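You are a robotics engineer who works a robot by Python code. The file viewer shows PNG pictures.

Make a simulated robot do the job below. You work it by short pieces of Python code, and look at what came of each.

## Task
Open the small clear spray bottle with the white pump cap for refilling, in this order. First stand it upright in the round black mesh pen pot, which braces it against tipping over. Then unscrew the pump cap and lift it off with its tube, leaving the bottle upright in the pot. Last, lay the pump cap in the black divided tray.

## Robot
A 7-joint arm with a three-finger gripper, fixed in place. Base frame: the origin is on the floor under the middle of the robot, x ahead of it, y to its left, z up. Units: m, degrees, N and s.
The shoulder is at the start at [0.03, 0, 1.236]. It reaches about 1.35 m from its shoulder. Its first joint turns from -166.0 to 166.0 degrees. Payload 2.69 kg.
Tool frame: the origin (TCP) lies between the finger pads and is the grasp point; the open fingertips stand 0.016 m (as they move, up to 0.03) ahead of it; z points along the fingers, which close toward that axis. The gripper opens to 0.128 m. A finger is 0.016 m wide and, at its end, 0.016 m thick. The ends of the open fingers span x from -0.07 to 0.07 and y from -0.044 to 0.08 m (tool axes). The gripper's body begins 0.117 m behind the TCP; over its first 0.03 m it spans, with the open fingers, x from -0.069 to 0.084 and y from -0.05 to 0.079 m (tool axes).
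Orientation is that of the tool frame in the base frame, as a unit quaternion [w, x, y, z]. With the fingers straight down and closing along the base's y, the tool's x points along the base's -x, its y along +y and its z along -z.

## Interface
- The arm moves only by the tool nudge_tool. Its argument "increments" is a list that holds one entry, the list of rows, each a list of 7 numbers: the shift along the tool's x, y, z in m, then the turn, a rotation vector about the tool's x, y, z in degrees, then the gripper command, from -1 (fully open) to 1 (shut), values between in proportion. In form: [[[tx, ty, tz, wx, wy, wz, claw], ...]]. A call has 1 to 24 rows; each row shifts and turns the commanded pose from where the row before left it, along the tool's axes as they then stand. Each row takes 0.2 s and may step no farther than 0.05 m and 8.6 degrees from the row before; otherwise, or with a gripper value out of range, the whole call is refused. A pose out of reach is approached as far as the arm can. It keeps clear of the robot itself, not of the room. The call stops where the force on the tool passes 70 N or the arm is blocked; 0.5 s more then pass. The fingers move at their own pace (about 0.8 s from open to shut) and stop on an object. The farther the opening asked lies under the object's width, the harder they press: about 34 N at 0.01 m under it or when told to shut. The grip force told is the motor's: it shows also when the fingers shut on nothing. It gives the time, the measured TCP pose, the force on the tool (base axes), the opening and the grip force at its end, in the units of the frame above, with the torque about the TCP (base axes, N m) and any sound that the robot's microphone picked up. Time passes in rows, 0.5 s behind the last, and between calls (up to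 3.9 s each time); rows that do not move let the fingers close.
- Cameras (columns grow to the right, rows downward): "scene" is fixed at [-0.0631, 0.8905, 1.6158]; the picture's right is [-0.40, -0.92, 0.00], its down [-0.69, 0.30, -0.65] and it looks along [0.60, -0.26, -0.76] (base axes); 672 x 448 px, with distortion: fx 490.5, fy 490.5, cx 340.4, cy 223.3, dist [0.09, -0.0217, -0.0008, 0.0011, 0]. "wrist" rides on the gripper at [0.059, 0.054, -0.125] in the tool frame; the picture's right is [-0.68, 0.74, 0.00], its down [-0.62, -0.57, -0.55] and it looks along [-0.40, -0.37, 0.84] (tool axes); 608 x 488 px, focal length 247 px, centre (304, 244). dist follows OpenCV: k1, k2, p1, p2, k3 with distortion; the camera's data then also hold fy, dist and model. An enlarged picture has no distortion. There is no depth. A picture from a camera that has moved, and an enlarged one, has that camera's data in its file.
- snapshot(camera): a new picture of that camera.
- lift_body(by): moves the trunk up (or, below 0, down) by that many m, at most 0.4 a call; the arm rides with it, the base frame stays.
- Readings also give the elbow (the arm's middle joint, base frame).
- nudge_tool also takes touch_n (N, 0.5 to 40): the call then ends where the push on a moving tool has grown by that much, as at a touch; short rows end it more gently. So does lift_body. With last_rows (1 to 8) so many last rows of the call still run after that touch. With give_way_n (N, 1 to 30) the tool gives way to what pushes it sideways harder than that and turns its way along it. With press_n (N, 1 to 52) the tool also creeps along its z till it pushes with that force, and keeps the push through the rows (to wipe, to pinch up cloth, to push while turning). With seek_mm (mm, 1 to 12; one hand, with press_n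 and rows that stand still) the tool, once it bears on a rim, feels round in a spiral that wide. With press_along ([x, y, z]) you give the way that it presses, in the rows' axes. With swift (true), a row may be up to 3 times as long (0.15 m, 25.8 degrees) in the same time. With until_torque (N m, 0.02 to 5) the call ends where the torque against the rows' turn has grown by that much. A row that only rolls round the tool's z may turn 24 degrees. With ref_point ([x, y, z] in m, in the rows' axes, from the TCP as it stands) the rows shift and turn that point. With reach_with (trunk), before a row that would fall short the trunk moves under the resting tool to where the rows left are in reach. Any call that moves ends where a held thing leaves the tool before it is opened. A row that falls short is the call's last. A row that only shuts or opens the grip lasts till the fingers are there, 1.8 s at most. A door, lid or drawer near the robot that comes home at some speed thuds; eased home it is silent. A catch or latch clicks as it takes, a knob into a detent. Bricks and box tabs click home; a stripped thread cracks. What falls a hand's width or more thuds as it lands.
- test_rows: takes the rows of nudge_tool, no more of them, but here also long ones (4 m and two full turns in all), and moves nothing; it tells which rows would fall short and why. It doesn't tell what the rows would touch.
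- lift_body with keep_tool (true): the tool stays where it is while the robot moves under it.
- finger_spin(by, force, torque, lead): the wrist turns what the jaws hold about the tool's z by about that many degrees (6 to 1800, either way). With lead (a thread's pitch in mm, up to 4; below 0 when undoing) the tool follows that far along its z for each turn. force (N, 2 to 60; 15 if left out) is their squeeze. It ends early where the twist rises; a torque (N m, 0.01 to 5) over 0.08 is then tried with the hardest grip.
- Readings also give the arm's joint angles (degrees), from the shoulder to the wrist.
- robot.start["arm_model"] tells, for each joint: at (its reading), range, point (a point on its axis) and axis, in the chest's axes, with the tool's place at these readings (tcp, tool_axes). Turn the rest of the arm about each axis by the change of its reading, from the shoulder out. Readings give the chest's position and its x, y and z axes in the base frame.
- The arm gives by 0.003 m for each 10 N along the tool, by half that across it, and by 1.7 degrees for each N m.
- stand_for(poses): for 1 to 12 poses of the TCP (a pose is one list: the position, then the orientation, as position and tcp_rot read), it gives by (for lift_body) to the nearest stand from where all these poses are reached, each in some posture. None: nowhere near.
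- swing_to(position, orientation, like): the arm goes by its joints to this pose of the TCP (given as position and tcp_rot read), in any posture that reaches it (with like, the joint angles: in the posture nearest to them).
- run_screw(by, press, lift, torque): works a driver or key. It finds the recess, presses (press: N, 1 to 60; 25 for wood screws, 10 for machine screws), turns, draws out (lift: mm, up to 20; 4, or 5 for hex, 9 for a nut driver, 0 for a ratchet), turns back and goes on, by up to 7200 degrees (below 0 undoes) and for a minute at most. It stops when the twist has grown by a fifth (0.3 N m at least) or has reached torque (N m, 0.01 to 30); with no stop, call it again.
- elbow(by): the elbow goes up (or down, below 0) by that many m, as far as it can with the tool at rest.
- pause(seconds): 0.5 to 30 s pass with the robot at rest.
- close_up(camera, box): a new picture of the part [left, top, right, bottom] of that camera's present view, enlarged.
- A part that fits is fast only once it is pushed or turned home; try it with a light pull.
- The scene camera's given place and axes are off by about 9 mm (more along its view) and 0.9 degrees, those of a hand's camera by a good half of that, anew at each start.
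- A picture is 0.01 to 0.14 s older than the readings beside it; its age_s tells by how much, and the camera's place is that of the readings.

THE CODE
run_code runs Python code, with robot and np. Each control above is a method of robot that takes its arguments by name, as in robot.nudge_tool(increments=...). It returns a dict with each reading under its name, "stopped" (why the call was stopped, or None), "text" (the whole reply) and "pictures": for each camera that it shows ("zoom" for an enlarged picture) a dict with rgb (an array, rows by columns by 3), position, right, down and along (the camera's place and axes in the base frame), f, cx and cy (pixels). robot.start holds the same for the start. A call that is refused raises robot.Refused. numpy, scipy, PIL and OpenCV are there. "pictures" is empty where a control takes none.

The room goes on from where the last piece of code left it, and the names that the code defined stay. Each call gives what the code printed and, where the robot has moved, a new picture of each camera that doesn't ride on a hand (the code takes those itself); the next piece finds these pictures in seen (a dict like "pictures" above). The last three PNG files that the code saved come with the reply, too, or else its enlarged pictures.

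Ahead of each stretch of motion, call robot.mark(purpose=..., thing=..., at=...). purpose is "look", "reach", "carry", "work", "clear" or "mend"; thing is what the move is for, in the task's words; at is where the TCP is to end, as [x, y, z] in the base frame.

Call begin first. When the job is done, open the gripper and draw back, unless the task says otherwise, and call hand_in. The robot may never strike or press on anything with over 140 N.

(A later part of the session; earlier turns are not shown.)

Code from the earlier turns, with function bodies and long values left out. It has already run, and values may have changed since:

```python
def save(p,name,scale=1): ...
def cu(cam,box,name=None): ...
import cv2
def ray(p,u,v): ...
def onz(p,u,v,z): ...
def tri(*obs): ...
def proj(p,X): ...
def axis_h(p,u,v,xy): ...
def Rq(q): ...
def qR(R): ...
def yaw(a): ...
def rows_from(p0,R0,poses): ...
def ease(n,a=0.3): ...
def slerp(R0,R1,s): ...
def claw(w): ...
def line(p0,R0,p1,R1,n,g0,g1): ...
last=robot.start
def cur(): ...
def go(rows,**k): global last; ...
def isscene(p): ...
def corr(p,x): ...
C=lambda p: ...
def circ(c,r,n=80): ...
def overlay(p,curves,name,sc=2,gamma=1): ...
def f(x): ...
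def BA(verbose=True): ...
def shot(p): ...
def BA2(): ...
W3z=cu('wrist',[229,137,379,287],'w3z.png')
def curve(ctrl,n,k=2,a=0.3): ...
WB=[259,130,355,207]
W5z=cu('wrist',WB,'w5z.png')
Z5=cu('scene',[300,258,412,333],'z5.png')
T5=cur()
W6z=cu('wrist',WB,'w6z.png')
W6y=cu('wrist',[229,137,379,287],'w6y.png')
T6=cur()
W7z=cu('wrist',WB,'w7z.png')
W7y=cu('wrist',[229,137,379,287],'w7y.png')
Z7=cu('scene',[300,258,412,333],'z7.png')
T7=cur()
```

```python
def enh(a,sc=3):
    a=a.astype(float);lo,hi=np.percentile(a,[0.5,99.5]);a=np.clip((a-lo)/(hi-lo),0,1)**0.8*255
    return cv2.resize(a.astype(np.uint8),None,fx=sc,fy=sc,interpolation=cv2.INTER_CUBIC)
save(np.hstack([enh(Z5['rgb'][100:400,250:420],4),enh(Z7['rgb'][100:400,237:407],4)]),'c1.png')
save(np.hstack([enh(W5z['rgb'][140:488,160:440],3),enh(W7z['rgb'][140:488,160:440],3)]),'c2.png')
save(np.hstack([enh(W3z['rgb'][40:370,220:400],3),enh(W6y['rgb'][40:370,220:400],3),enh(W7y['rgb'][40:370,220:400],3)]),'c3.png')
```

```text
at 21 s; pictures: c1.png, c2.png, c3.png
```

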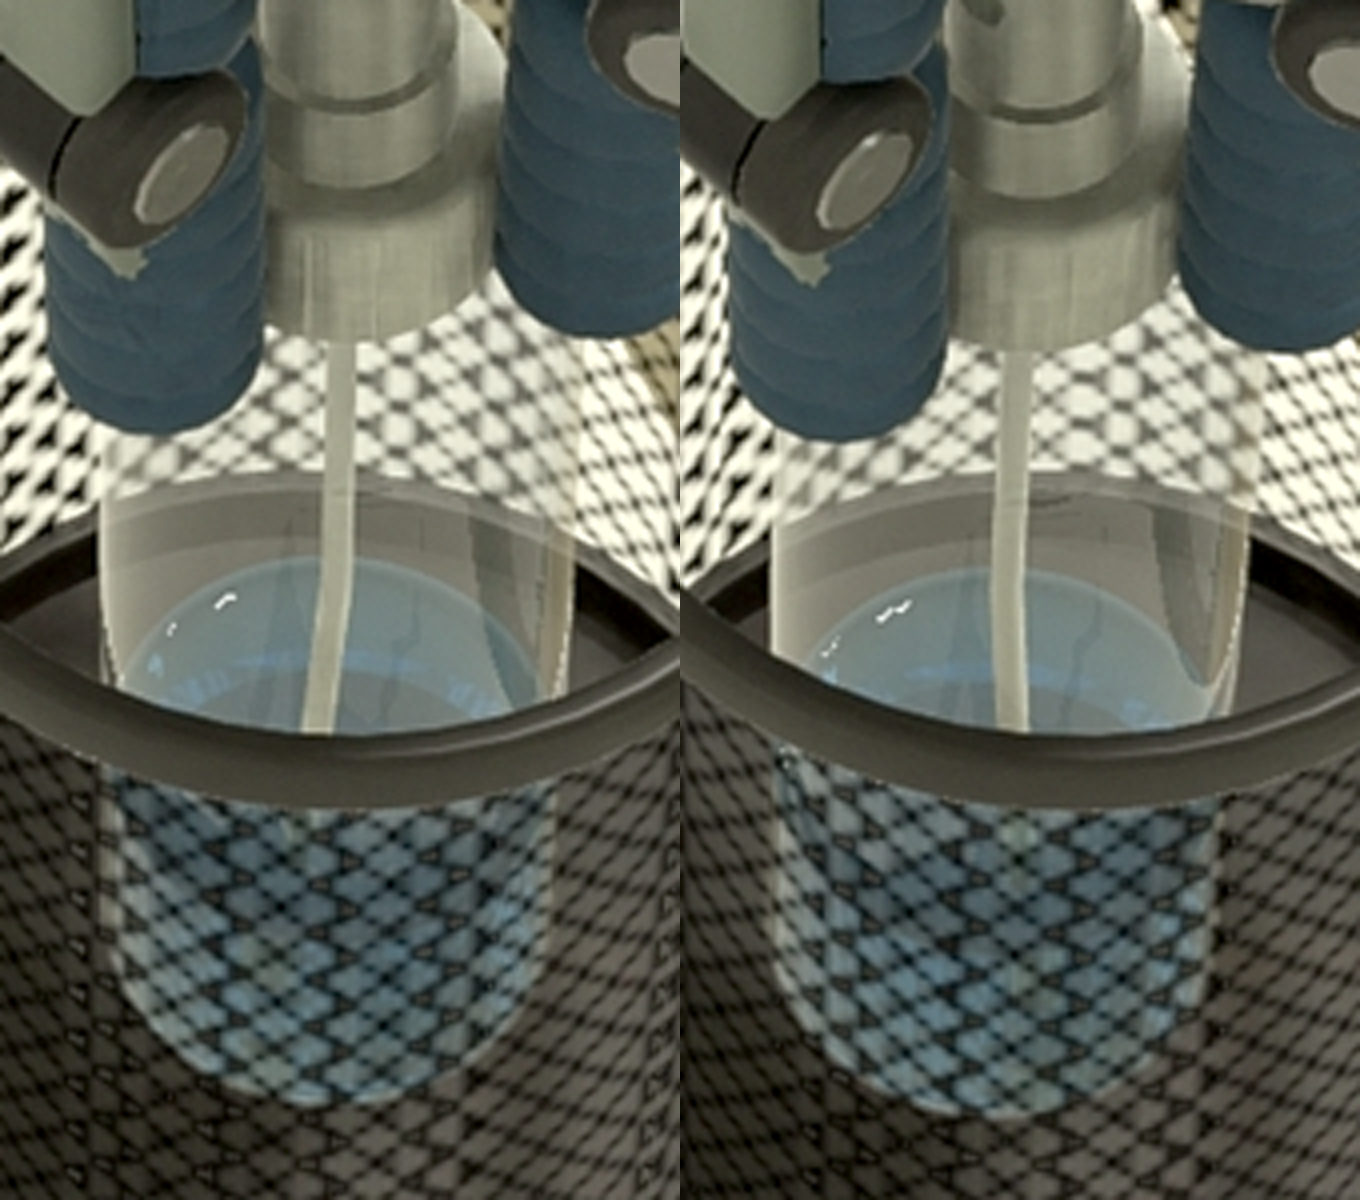

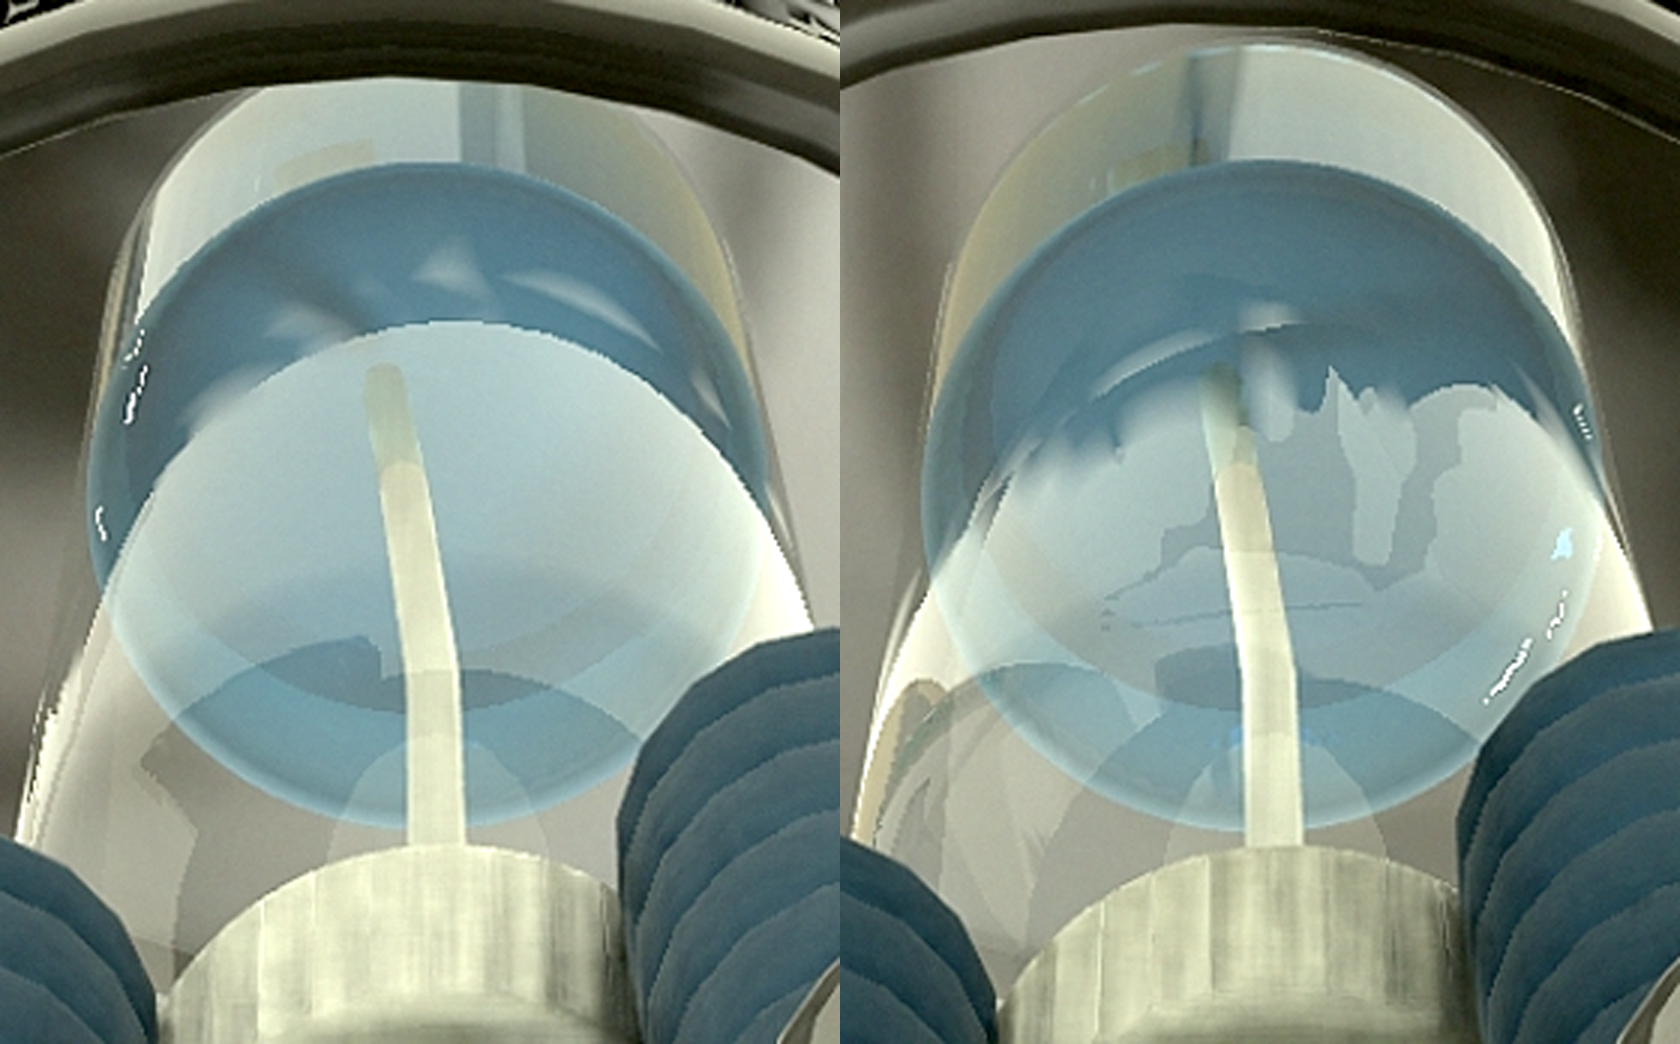

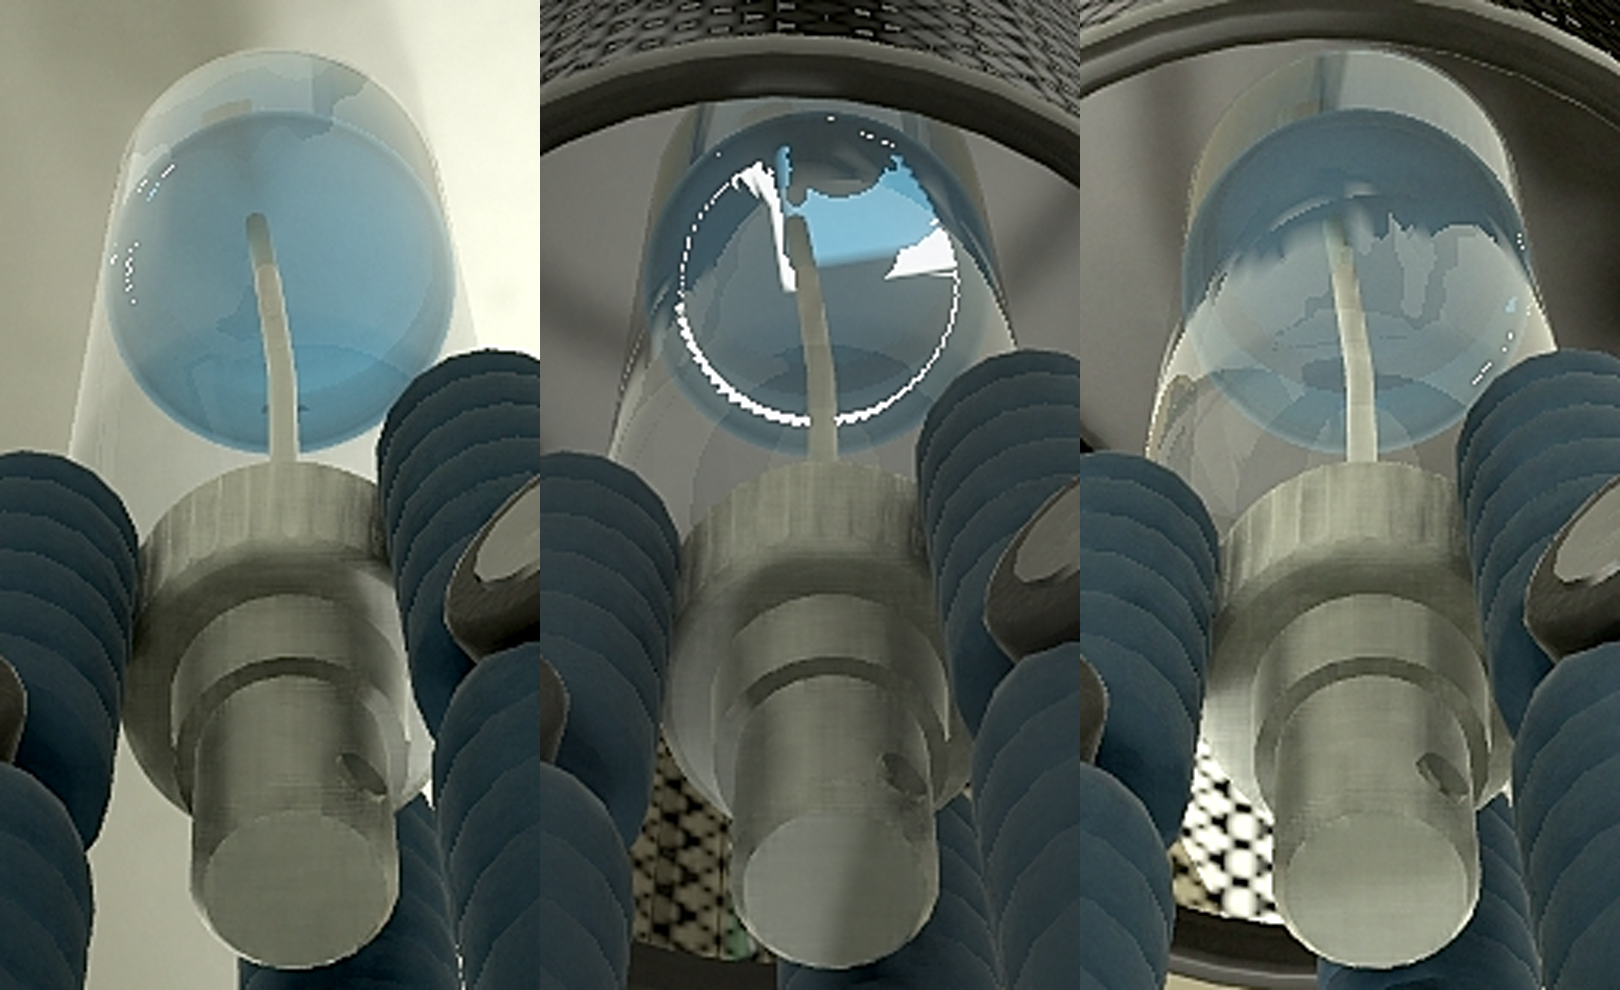

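```python
p0,R0=cur()
w=R0.inv().apply(np.degrees([-0.008,-0.001,0]))/2
sh=R0.inv().apply([-0.0015,-0.0005,0])/2
go([[*map(float,sh),*map(float,w),1]]*2+[[0,0,0,0,0,0,1]]*3+[[0,0,0,0,0,-a,1] for a in (2,4,6,8,8,6,4,2)],press_n=52)
W8z=cu('wrist',WB)
W8y=cu('wrist',[229,137,379,287],'w8y.png')
Z8=cu('scene',[300,258,412,333],'z8.png')
T8=cur();print(T8[1].apply([0,0,1]))
save(np.hstack([enh(W5z['rgb'][140:488,160:440],3),enh(W8z['rgb'][140:488,160:440],3)]),'c2.png')
```

```text
time: 23.9
position: [0.3683, 0.674, 0.9335]
tcp_rot: [0.005, -0.495, 0.869, 0.004]
force: [0.8, 0.1, 51.4]
moment: [-0.01, 0.12, -0.2]
width: 0.0232
gripper_force: 33.8
joint angles: [-63.3, 28.1, 32.7, 79.3, 0.3, 39.2, 3.7]
elbow: [0.2066, 0.3493, 1.5757]
joints allow a turn about the tool's z of: [160.0, -170.0]
trunk travel left (down, up): [-0.183, 0.167]
chest position: [-0.0012, -0.0011, 1.2371]
chest axes: [[1.0, 0.0003, 0.0009], [-0.0003, 1.0, 0.0015], [-0.0009, -0.0015, 1.0]]
[ 0.0047  0.0119 -0.9999]
at 24 s; pictures: scene, w8y.png, z8.png, c2.png
```

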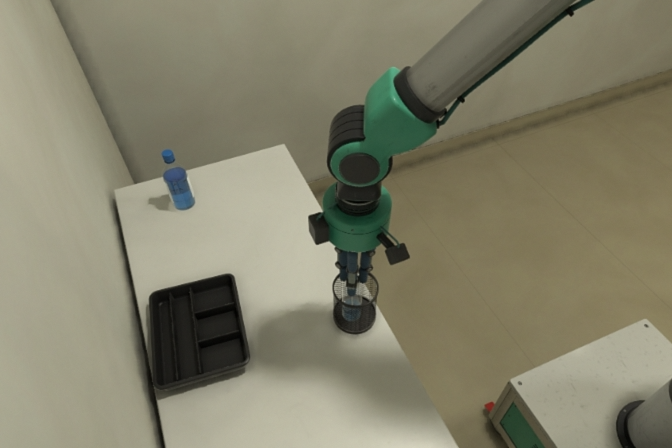

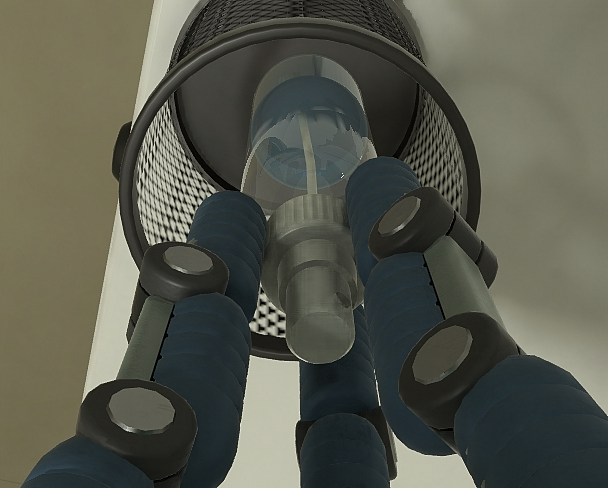

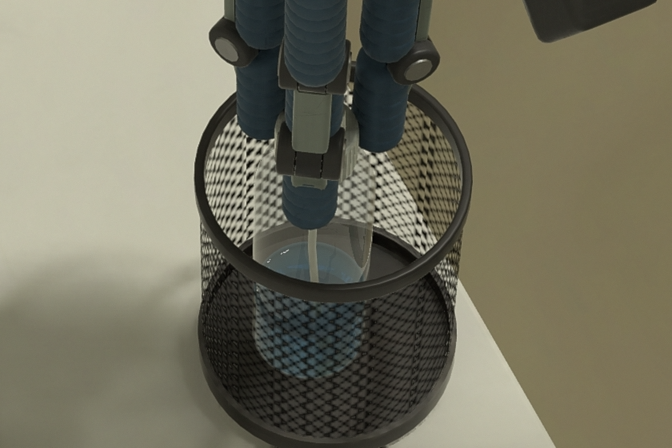

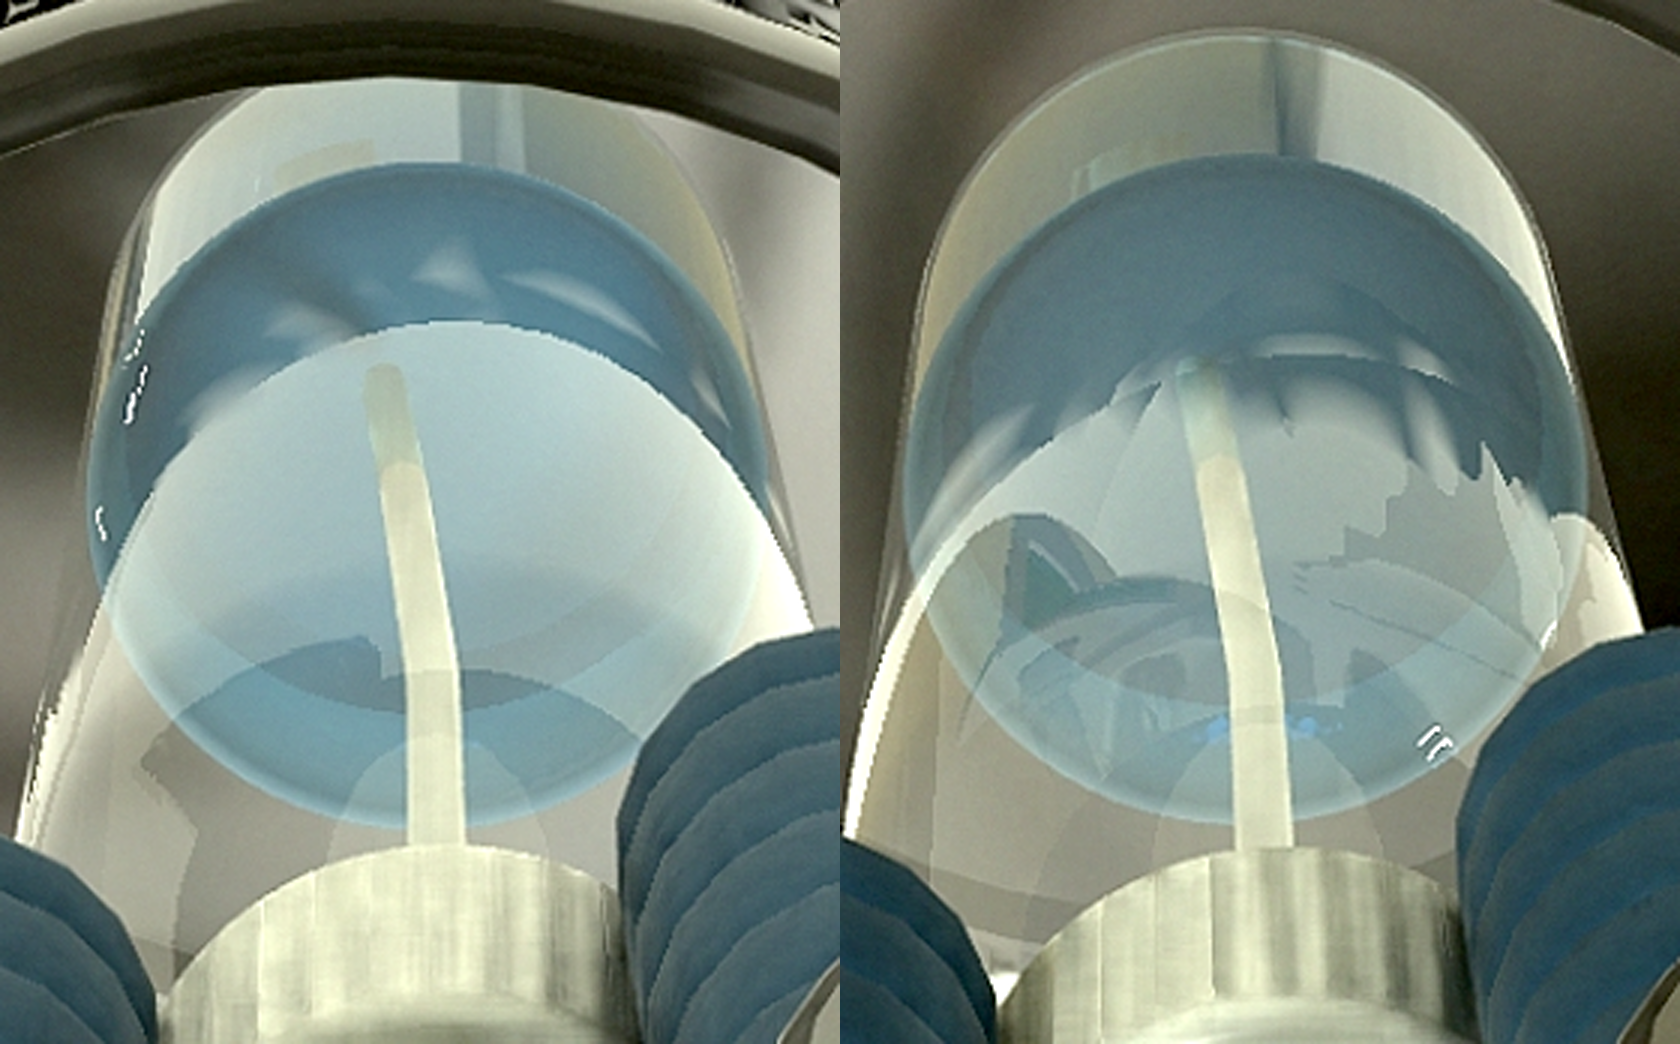

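```python
print(W8z['right'],W8z['down'])
save(np.hstack([enh(Z5['rgb'][50:448,190:480],2),enh(Z7['rgb'][50:448,190:480],2),enh(Z8['rgb'][50:448,190:480],2)]),'c1.png')
def hp(p):
    g=p['rgb'][140:440,160:440].astype(np.float32).mean(2);h=cv2.GaussianBlur(g,(0,0),1.0)-cv2.GaussianBlur(g,(0,0),4)
    return cv2.resize(np.clip(128+h*40,0,255).astype(np.uint8),None,fx=2,fy=2,interpolation=cv2.INTER_CUBIC)
save(np.vstack([np.hstack([hp(W5z),hp(W6z)]),np.hstack([hp(W7z),hp(W8z)])]),'c3.png')
W8=robot.snapshot(camera='wrist')['pictures']['wrist']; save(W8,'w8.png',2)
```

```text
[-0.2895  0.9571  0.0124] [0.7991 0.2346 0.5535]
at 24 s; pictures: c1.png, c3.png, w8.png
```

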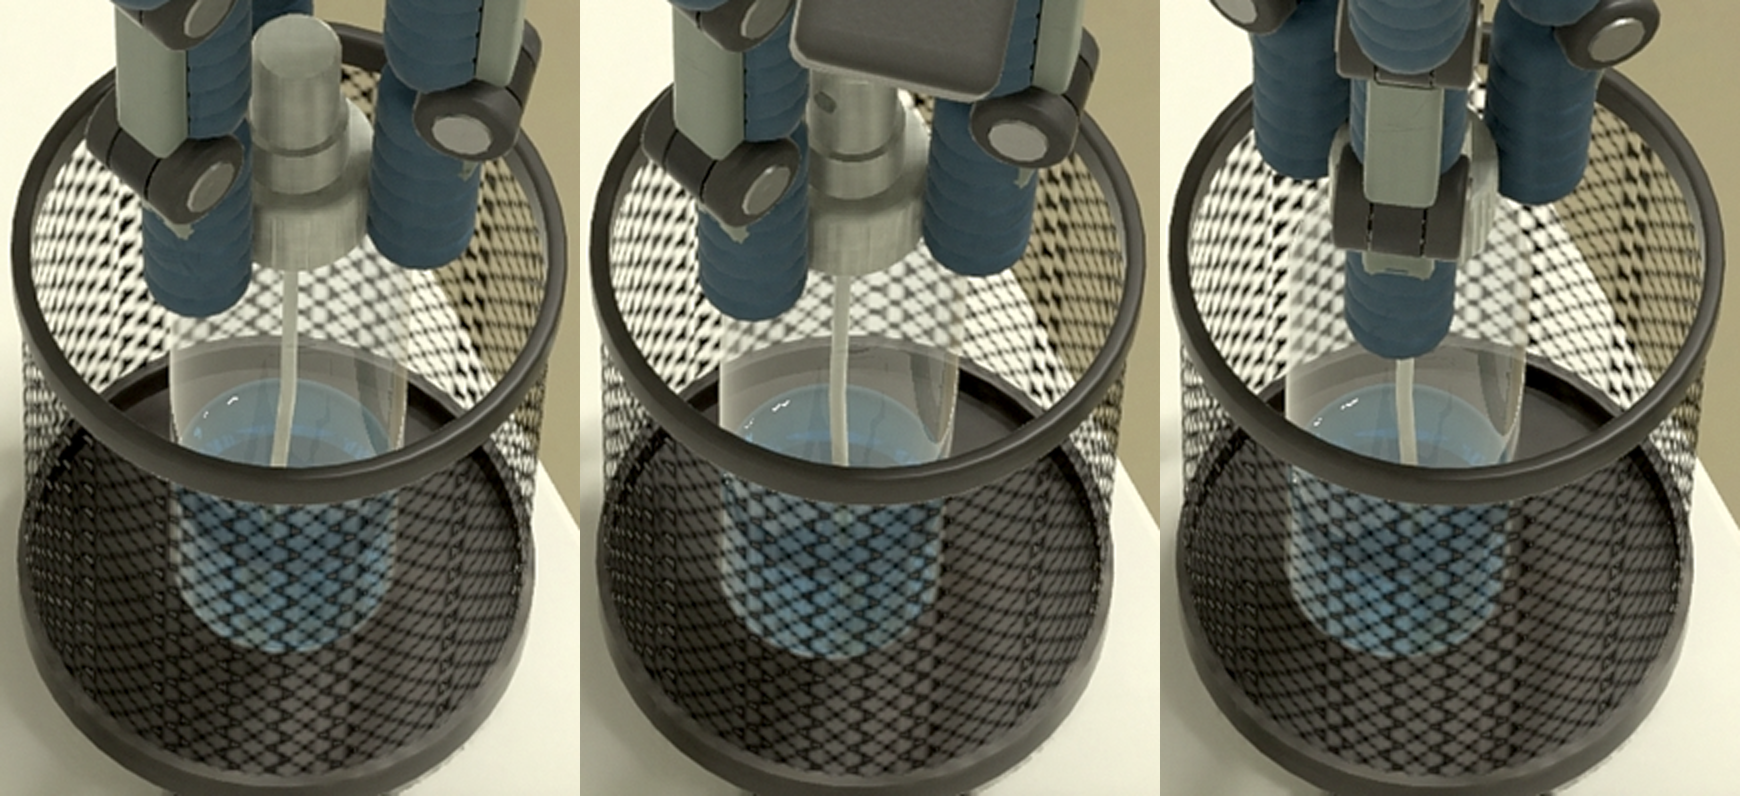

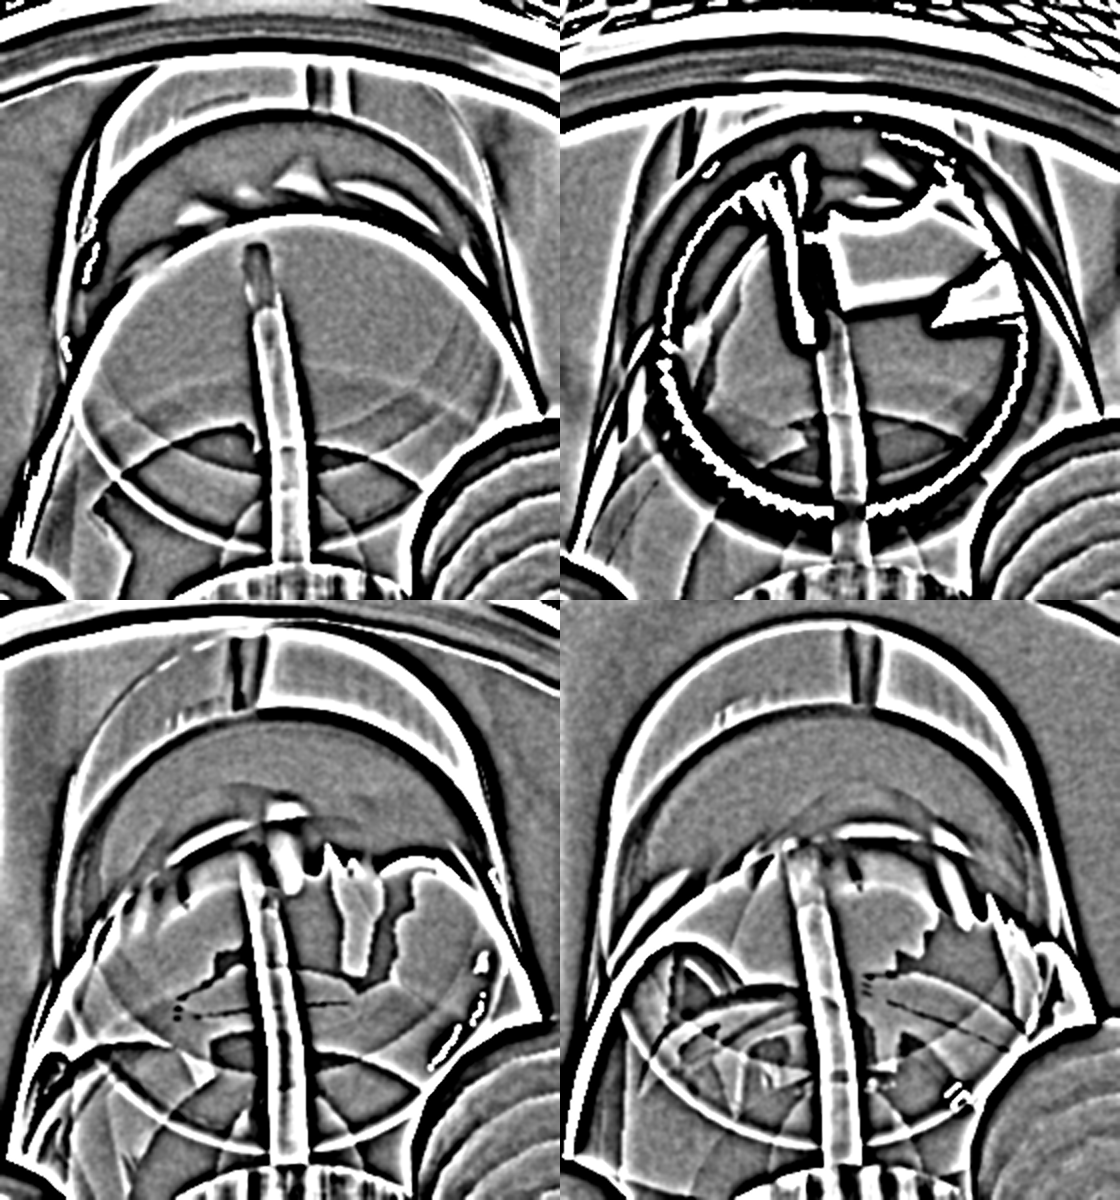

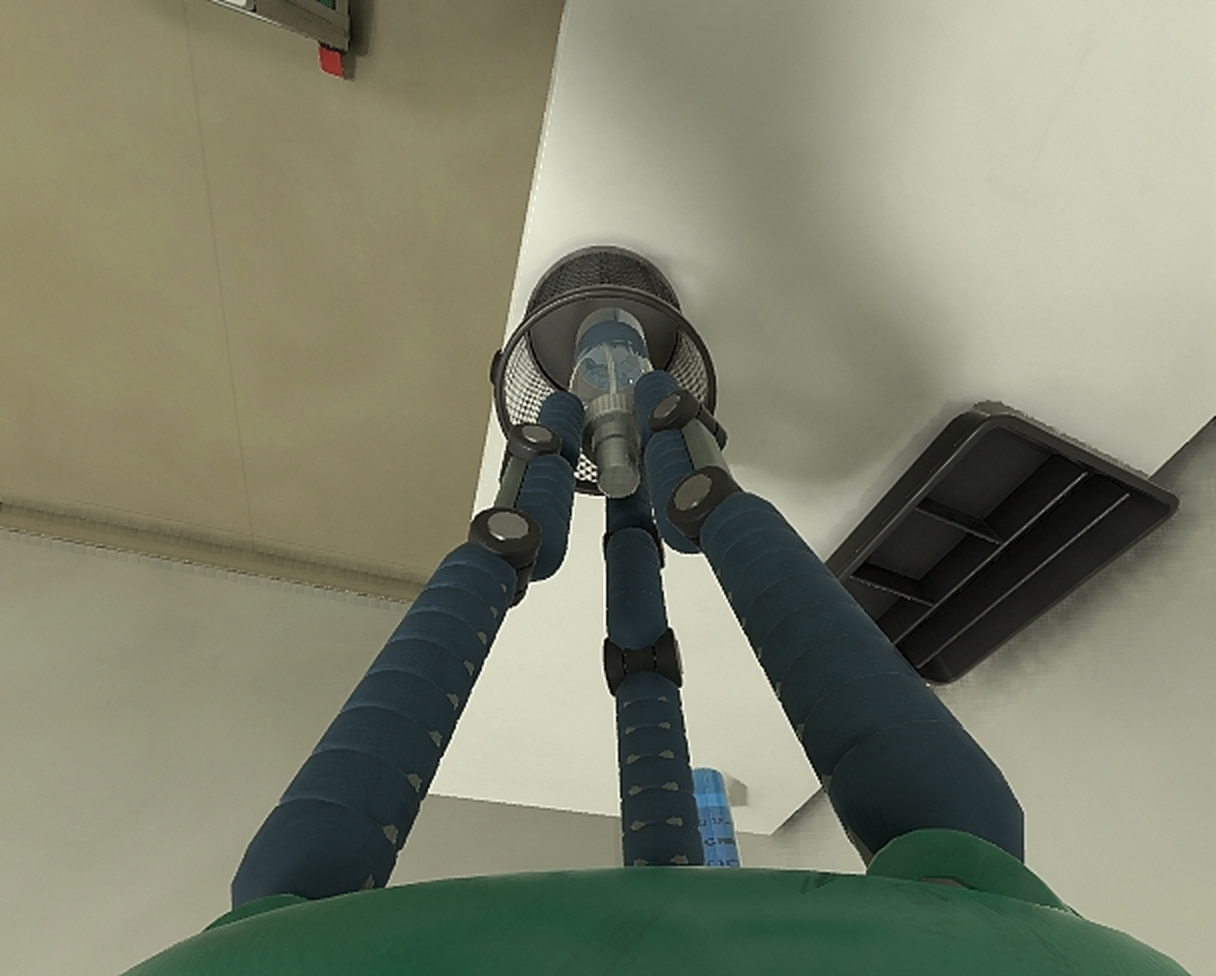

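```python
p0,R0=cur()
w=R0.inv().apply(np.degrees([-0.016,0.005,0]))/3
sh=R0.inv().apply([-0.0005,0,-0.0038])/3
go([[*map(float,sh),*map(float,w),1]]*3+[[0,0,0,0,0,0,1]]*1+[[0,0,0,0,0,-a,1] for a in (4,8,12,12,8,4)])
def look(tag):
    Wz=cu('wrist',WB);Wy=cu('wrist',[229,137,379,287],'wy.png');Z=cu('scene',[300,258,412,333],'zz.png')
    T=cur();print('tool z',T[1].apply([0,0,1]))
    save(np.hstack([enh(W5z['rgb'][140:488,160:440],3),enh(Wz['rgb'][140:488,160:440],3)]),'c2.png')
    LOG[tag]=(Wz,Wy,Z,T,dict(last))
LOG={}
look(9)
```

```text
time: 26.3
position: [0.3679, 0.674, 0.9334]
tcp_rot: [0.0, 0.808, -0.589, 0.004]
force: [1.5, 1.8, 55.6]
moment: [0.21, -0.04, -0.09]
width: 0.0232
gripper_force: 33.5
joint angles: [-63.5, 28.6, 32.4, 79.0, -0.6, 40.1, -43.8]
elbow: [0.2062, 0.353, 1.5701]
joints allow a turn about the tool's z of: [210.0, -120.0]
trunk travel left (down, up): [-0.183, 0.167]
chest position: [-0.0011, -0.0012, 1.2371]
chest axes: [[1.0, 0.0003, 0.0008], [-0.0003, 1.0, 0.0017], [-0.0008, -0.0017, 1.0]]
tool z [ 0.0065 -0.0047 -1.    ]
at 26 s; pictures: scene, wy.png, zz.png, c2.png
```

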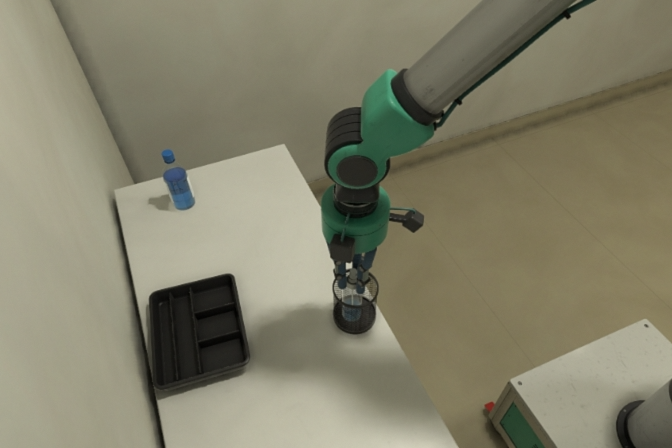

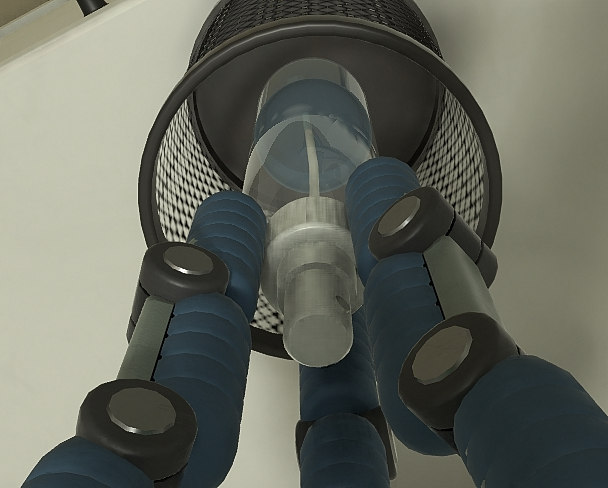

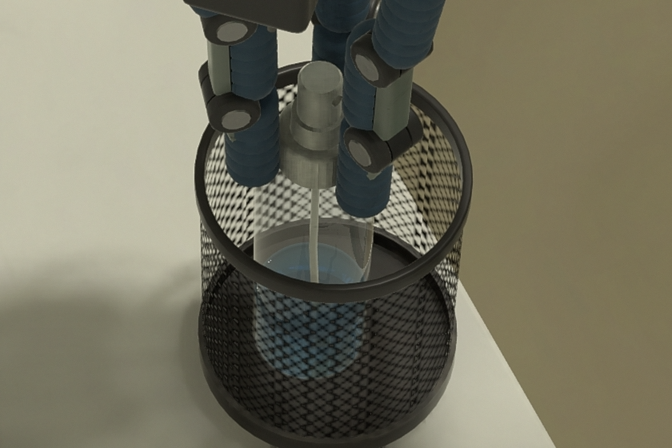

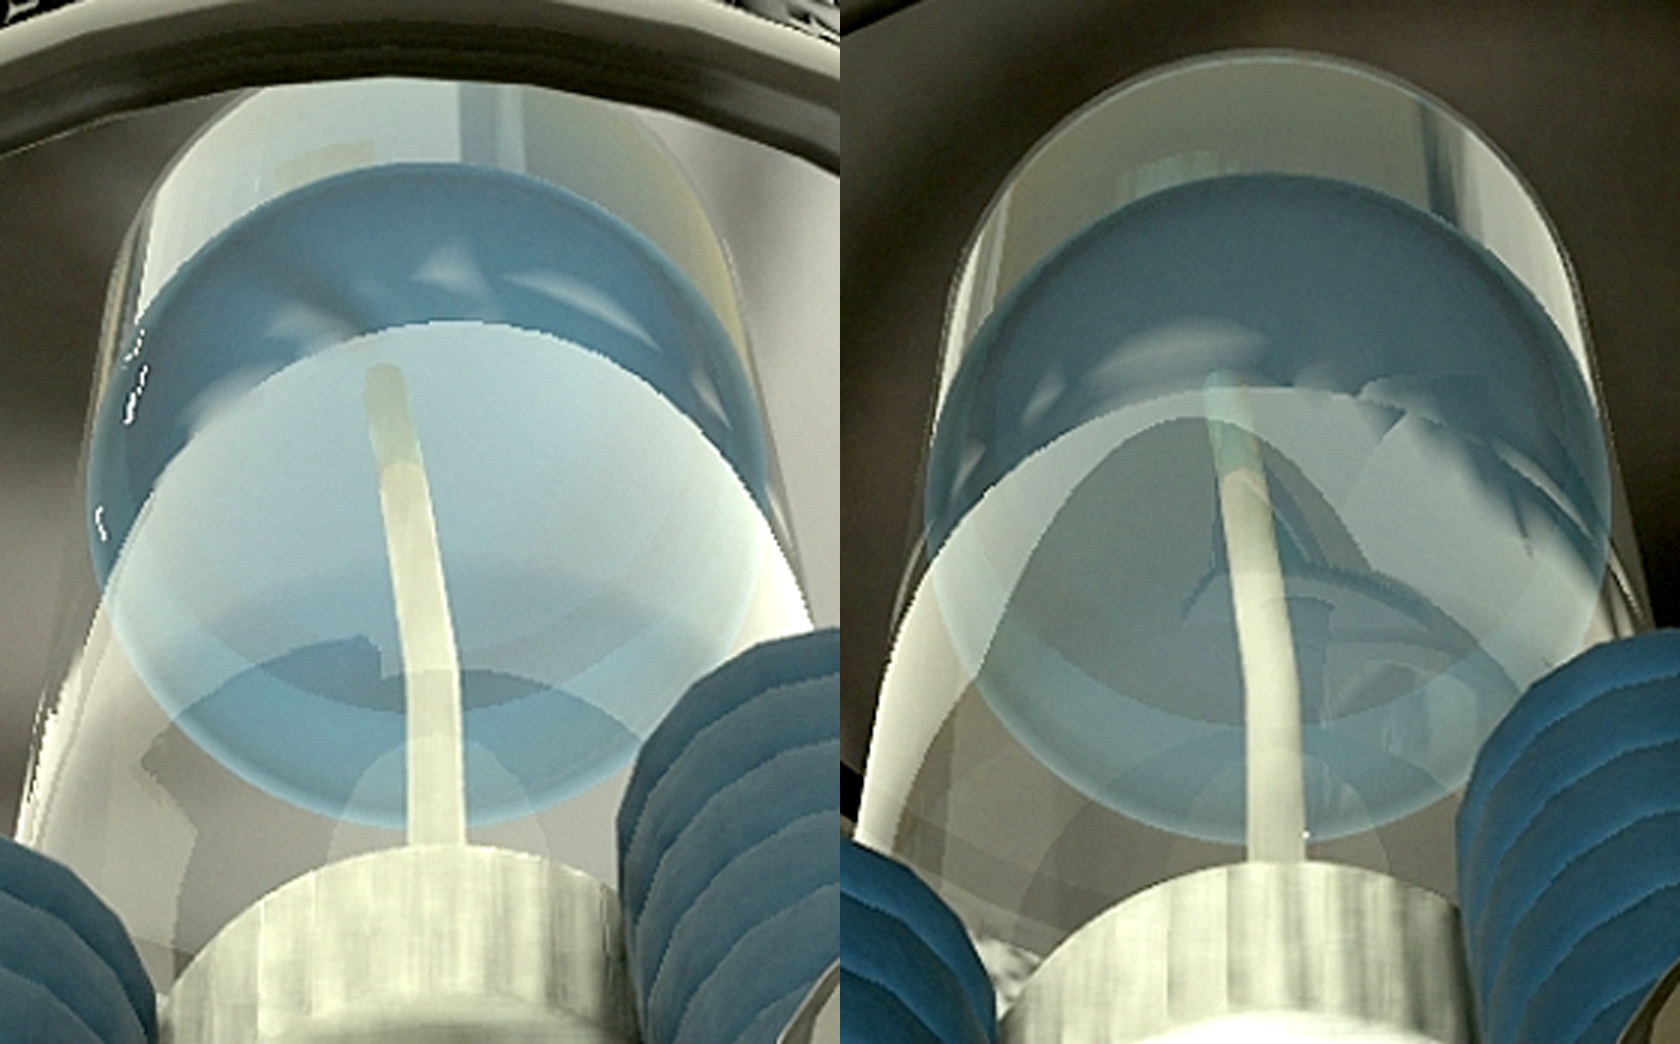

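```python
go([[0,0,0,0,0,-a,1] for a in (4,9,14,16,16,16,16,12,8,4,2,1)],press_n=50)
look(10)
```

```text
time: 28.9
position: [0.3664, 0.6747, 0.9332]
tcp_rot: [0.004, 0.921, 0.388, 0.003]
force: [0.9, 1.8, 49.1]
moment: [0.19, -0.07, -0.06]
width: 0.0232
gripper_force: 33.3
joint angles: [-63.5, 28.6, 32.3, 79.2, -0.6, 40.0, -161.7]
elbow: [0.205, 0.3525, 1.5718]
joints allow a turn about the tool's z of: [330.0, -10.0]
trunk travel left (down, up): [-0.183, 0.167]
chest position: [-0.0011, -0.001, 1.2371]
chest axes: [[1.0, 0.0003, 0.0008], [-0.0003, 1.0, 0.0015], [-0.0008, -0.0015, 1.0]]
tool z [ 0.0086 -0.005  -0.9999]
at 29 s; pictures: scene, wy.png, zz.png, c2.png
```

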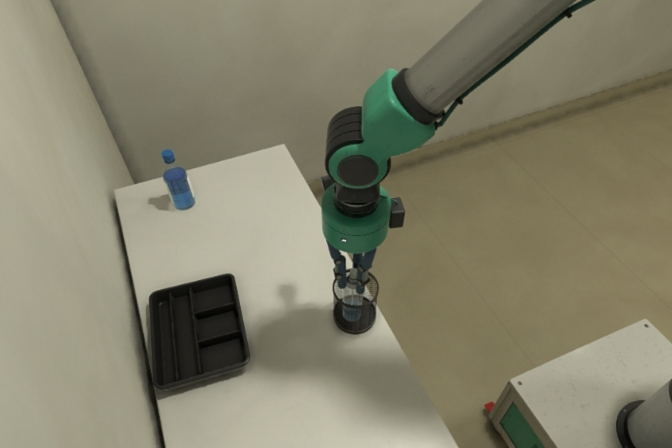

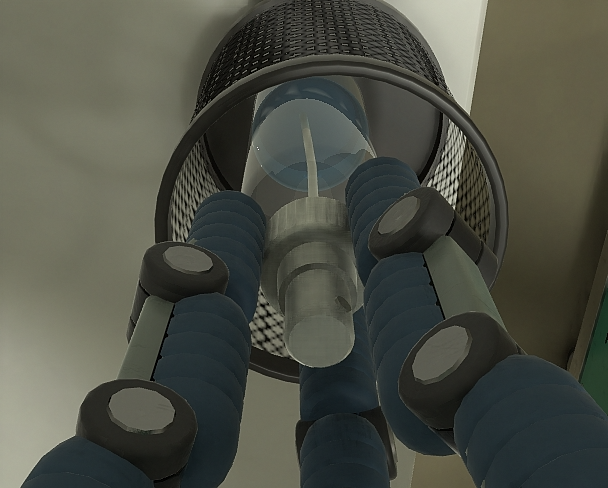

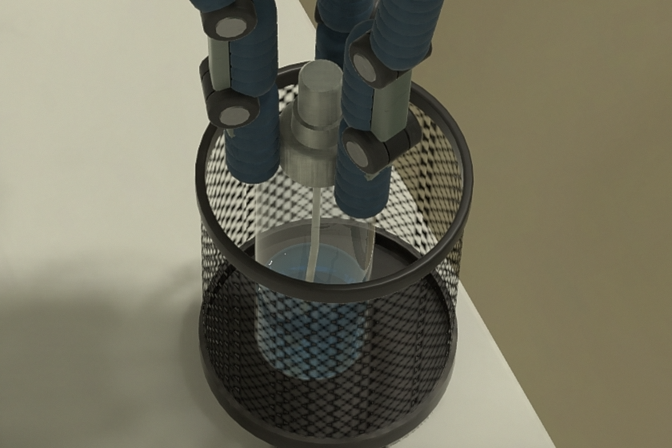

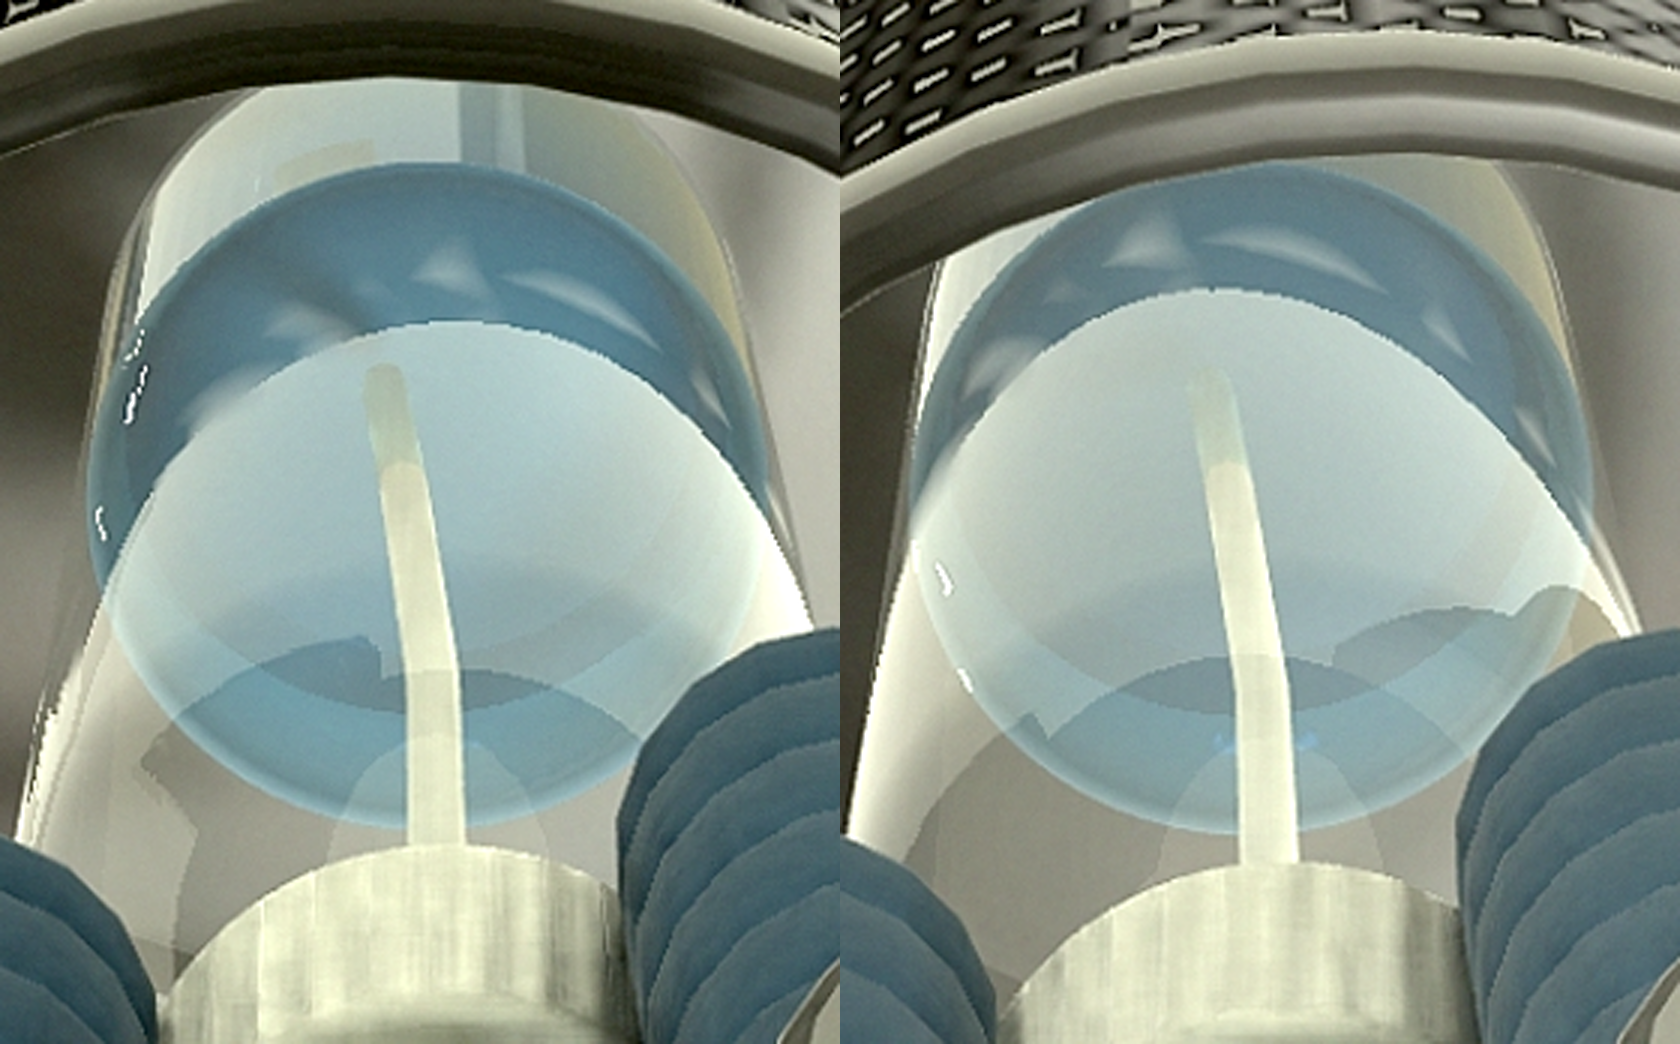

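```python
Z9=LOG[9][2];Z10=LOG[10][2]
save(np.hstack([enh(Z9['rgb'][45:300,250:380],5),enh(Z10['rgb'][45:300,250:380],5)]),'c1.png')
def edge(p,u0,u1,v0,v1,ch=None):
    a=p['rgb'][v0:v1,u0:u1].astype(float); g=(a.mean(2) if ch is None else a[...,2]-a[...,0]).mean(1)
    d=np.abs(np.diff(g));i=d.argmax();w=d[max(i-2,0):i+3];return round(v0+0.5+float((np.arange(max(i-2,0),max(i-2,0)+len(w))*w).sum()/w.sum()),2)
for Z in (Z9,Z10): print('captop',edge(Z,318,326,54,68),'collar bottom',edge(Z,322,328,180,195),'liq',edge(Z,298,306,238,252,1),'rim',edge(Z,325,340,276,292))
for W in (W5z,W6z,W7z,W8z,LOG[9][0],LOG[10][0]): print(edge(W,315,322,415,435),edge(W,315,322,405,423,1))
```

```text
captop 60.34 collar bottom 188.49 liq 242.17 rim 283.73
captop 58.91 collar bottom 186.89 liq 242.69 rim 283.83
421.86 415.17
416.84 417.03
421.7 415.55
422.13 411.85
426.83 420.05
427.33 416.1
at 29 s; pictures: c1.png
```

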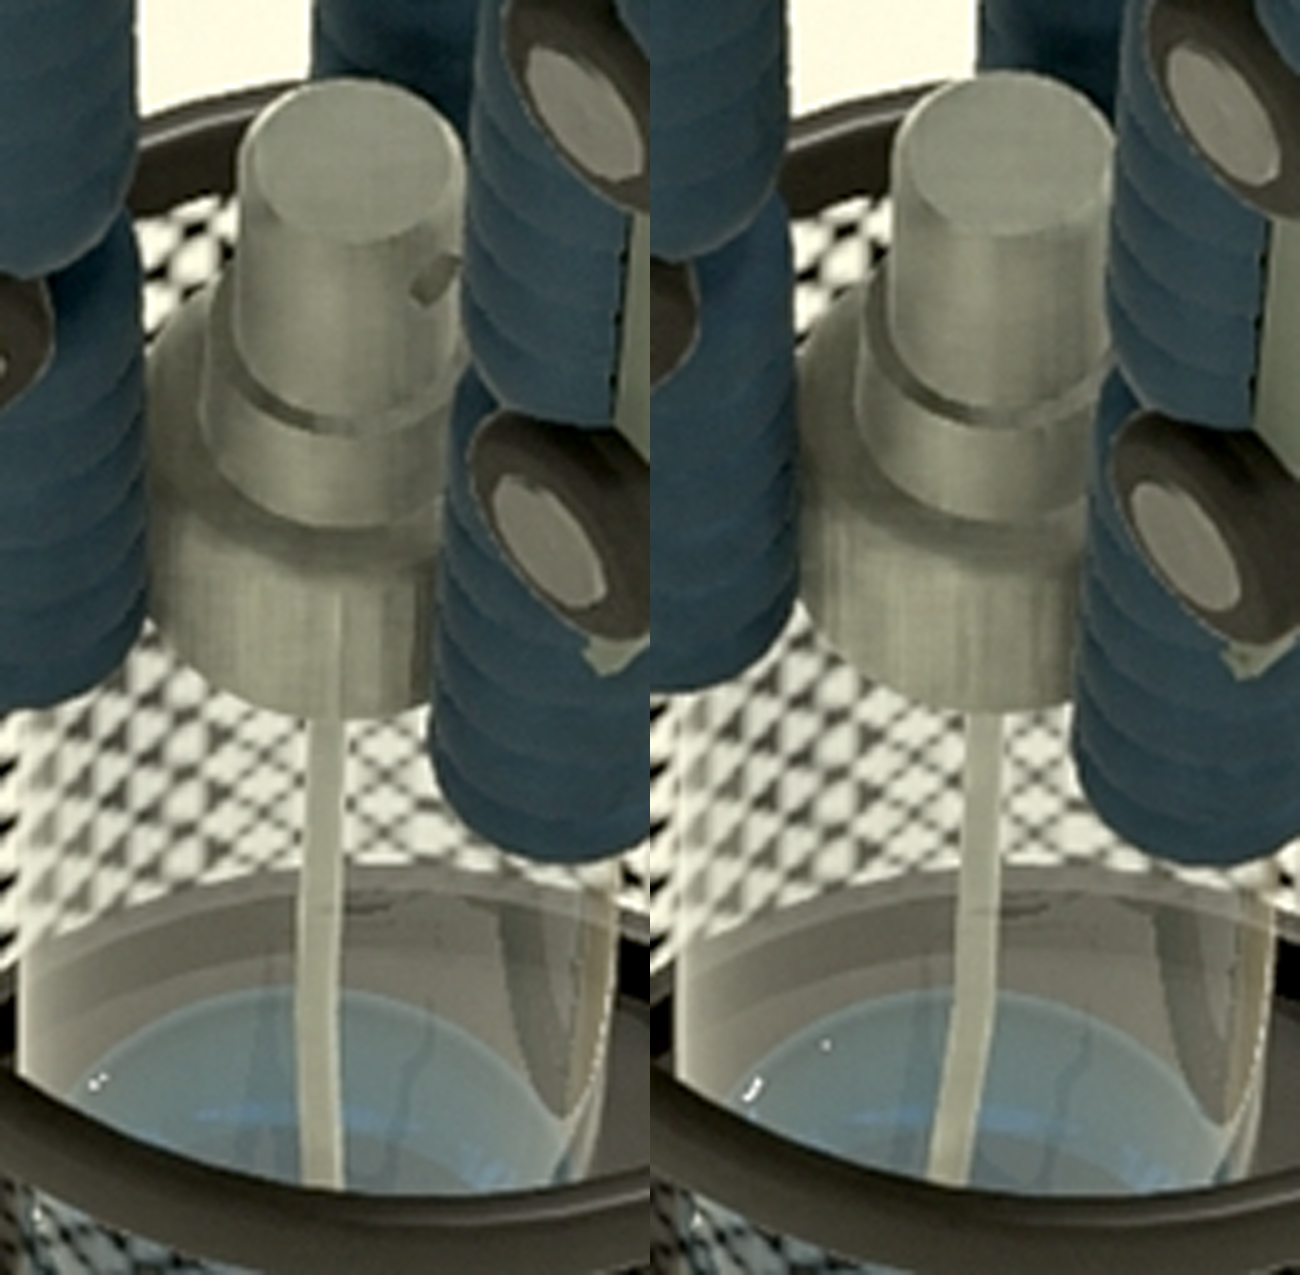

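```python
p0,R0=cur()
w=R0.inv().apply(np.degrees([0.025,-0.004,0])); sh=R0.inv().apply([0.004,0.006,0])
go([[*map(float,sh*k),*map(float,w*k),1] for k in (0.3,0.3,0.2,0.12,0.08)]+[[0,0,0,0,0,0,1]],press_n=1.5)
look(11)
```

```text
time: 30.4
position: [0.3688, 0.674, 0.9334]
tcp_rot: [0.001, 0.92, 0.393, -0.002]
force: [0.3, -0.3, 0.2]
moment: [0.0, -0.04, -0.02]
width: 0.0231
gripper_force: 34.2
joint angles: [-63.3, 28.3, 32.3, 79.3, 0.1, 40.3, -162.9]
elbow: [0.2058, 0.3497, 1.576]
joints allow a turn about the tool's z of: [330.0, -10.0]
trunk travel left (down, up): [-0.183, 0.167]
chest position: [-0.0005, -0.0004, 1.2358]
chest axes: [[1.0, 0.0003, -0.0001], [-0.0003, 1.0, -0.0002], [0.0001, 0.0002, 1.0]]
tool z [-0.0029 -0.0034 -1.    ]
at 30 s; pictures: scene, wy.png, zz.png, c2.png
```

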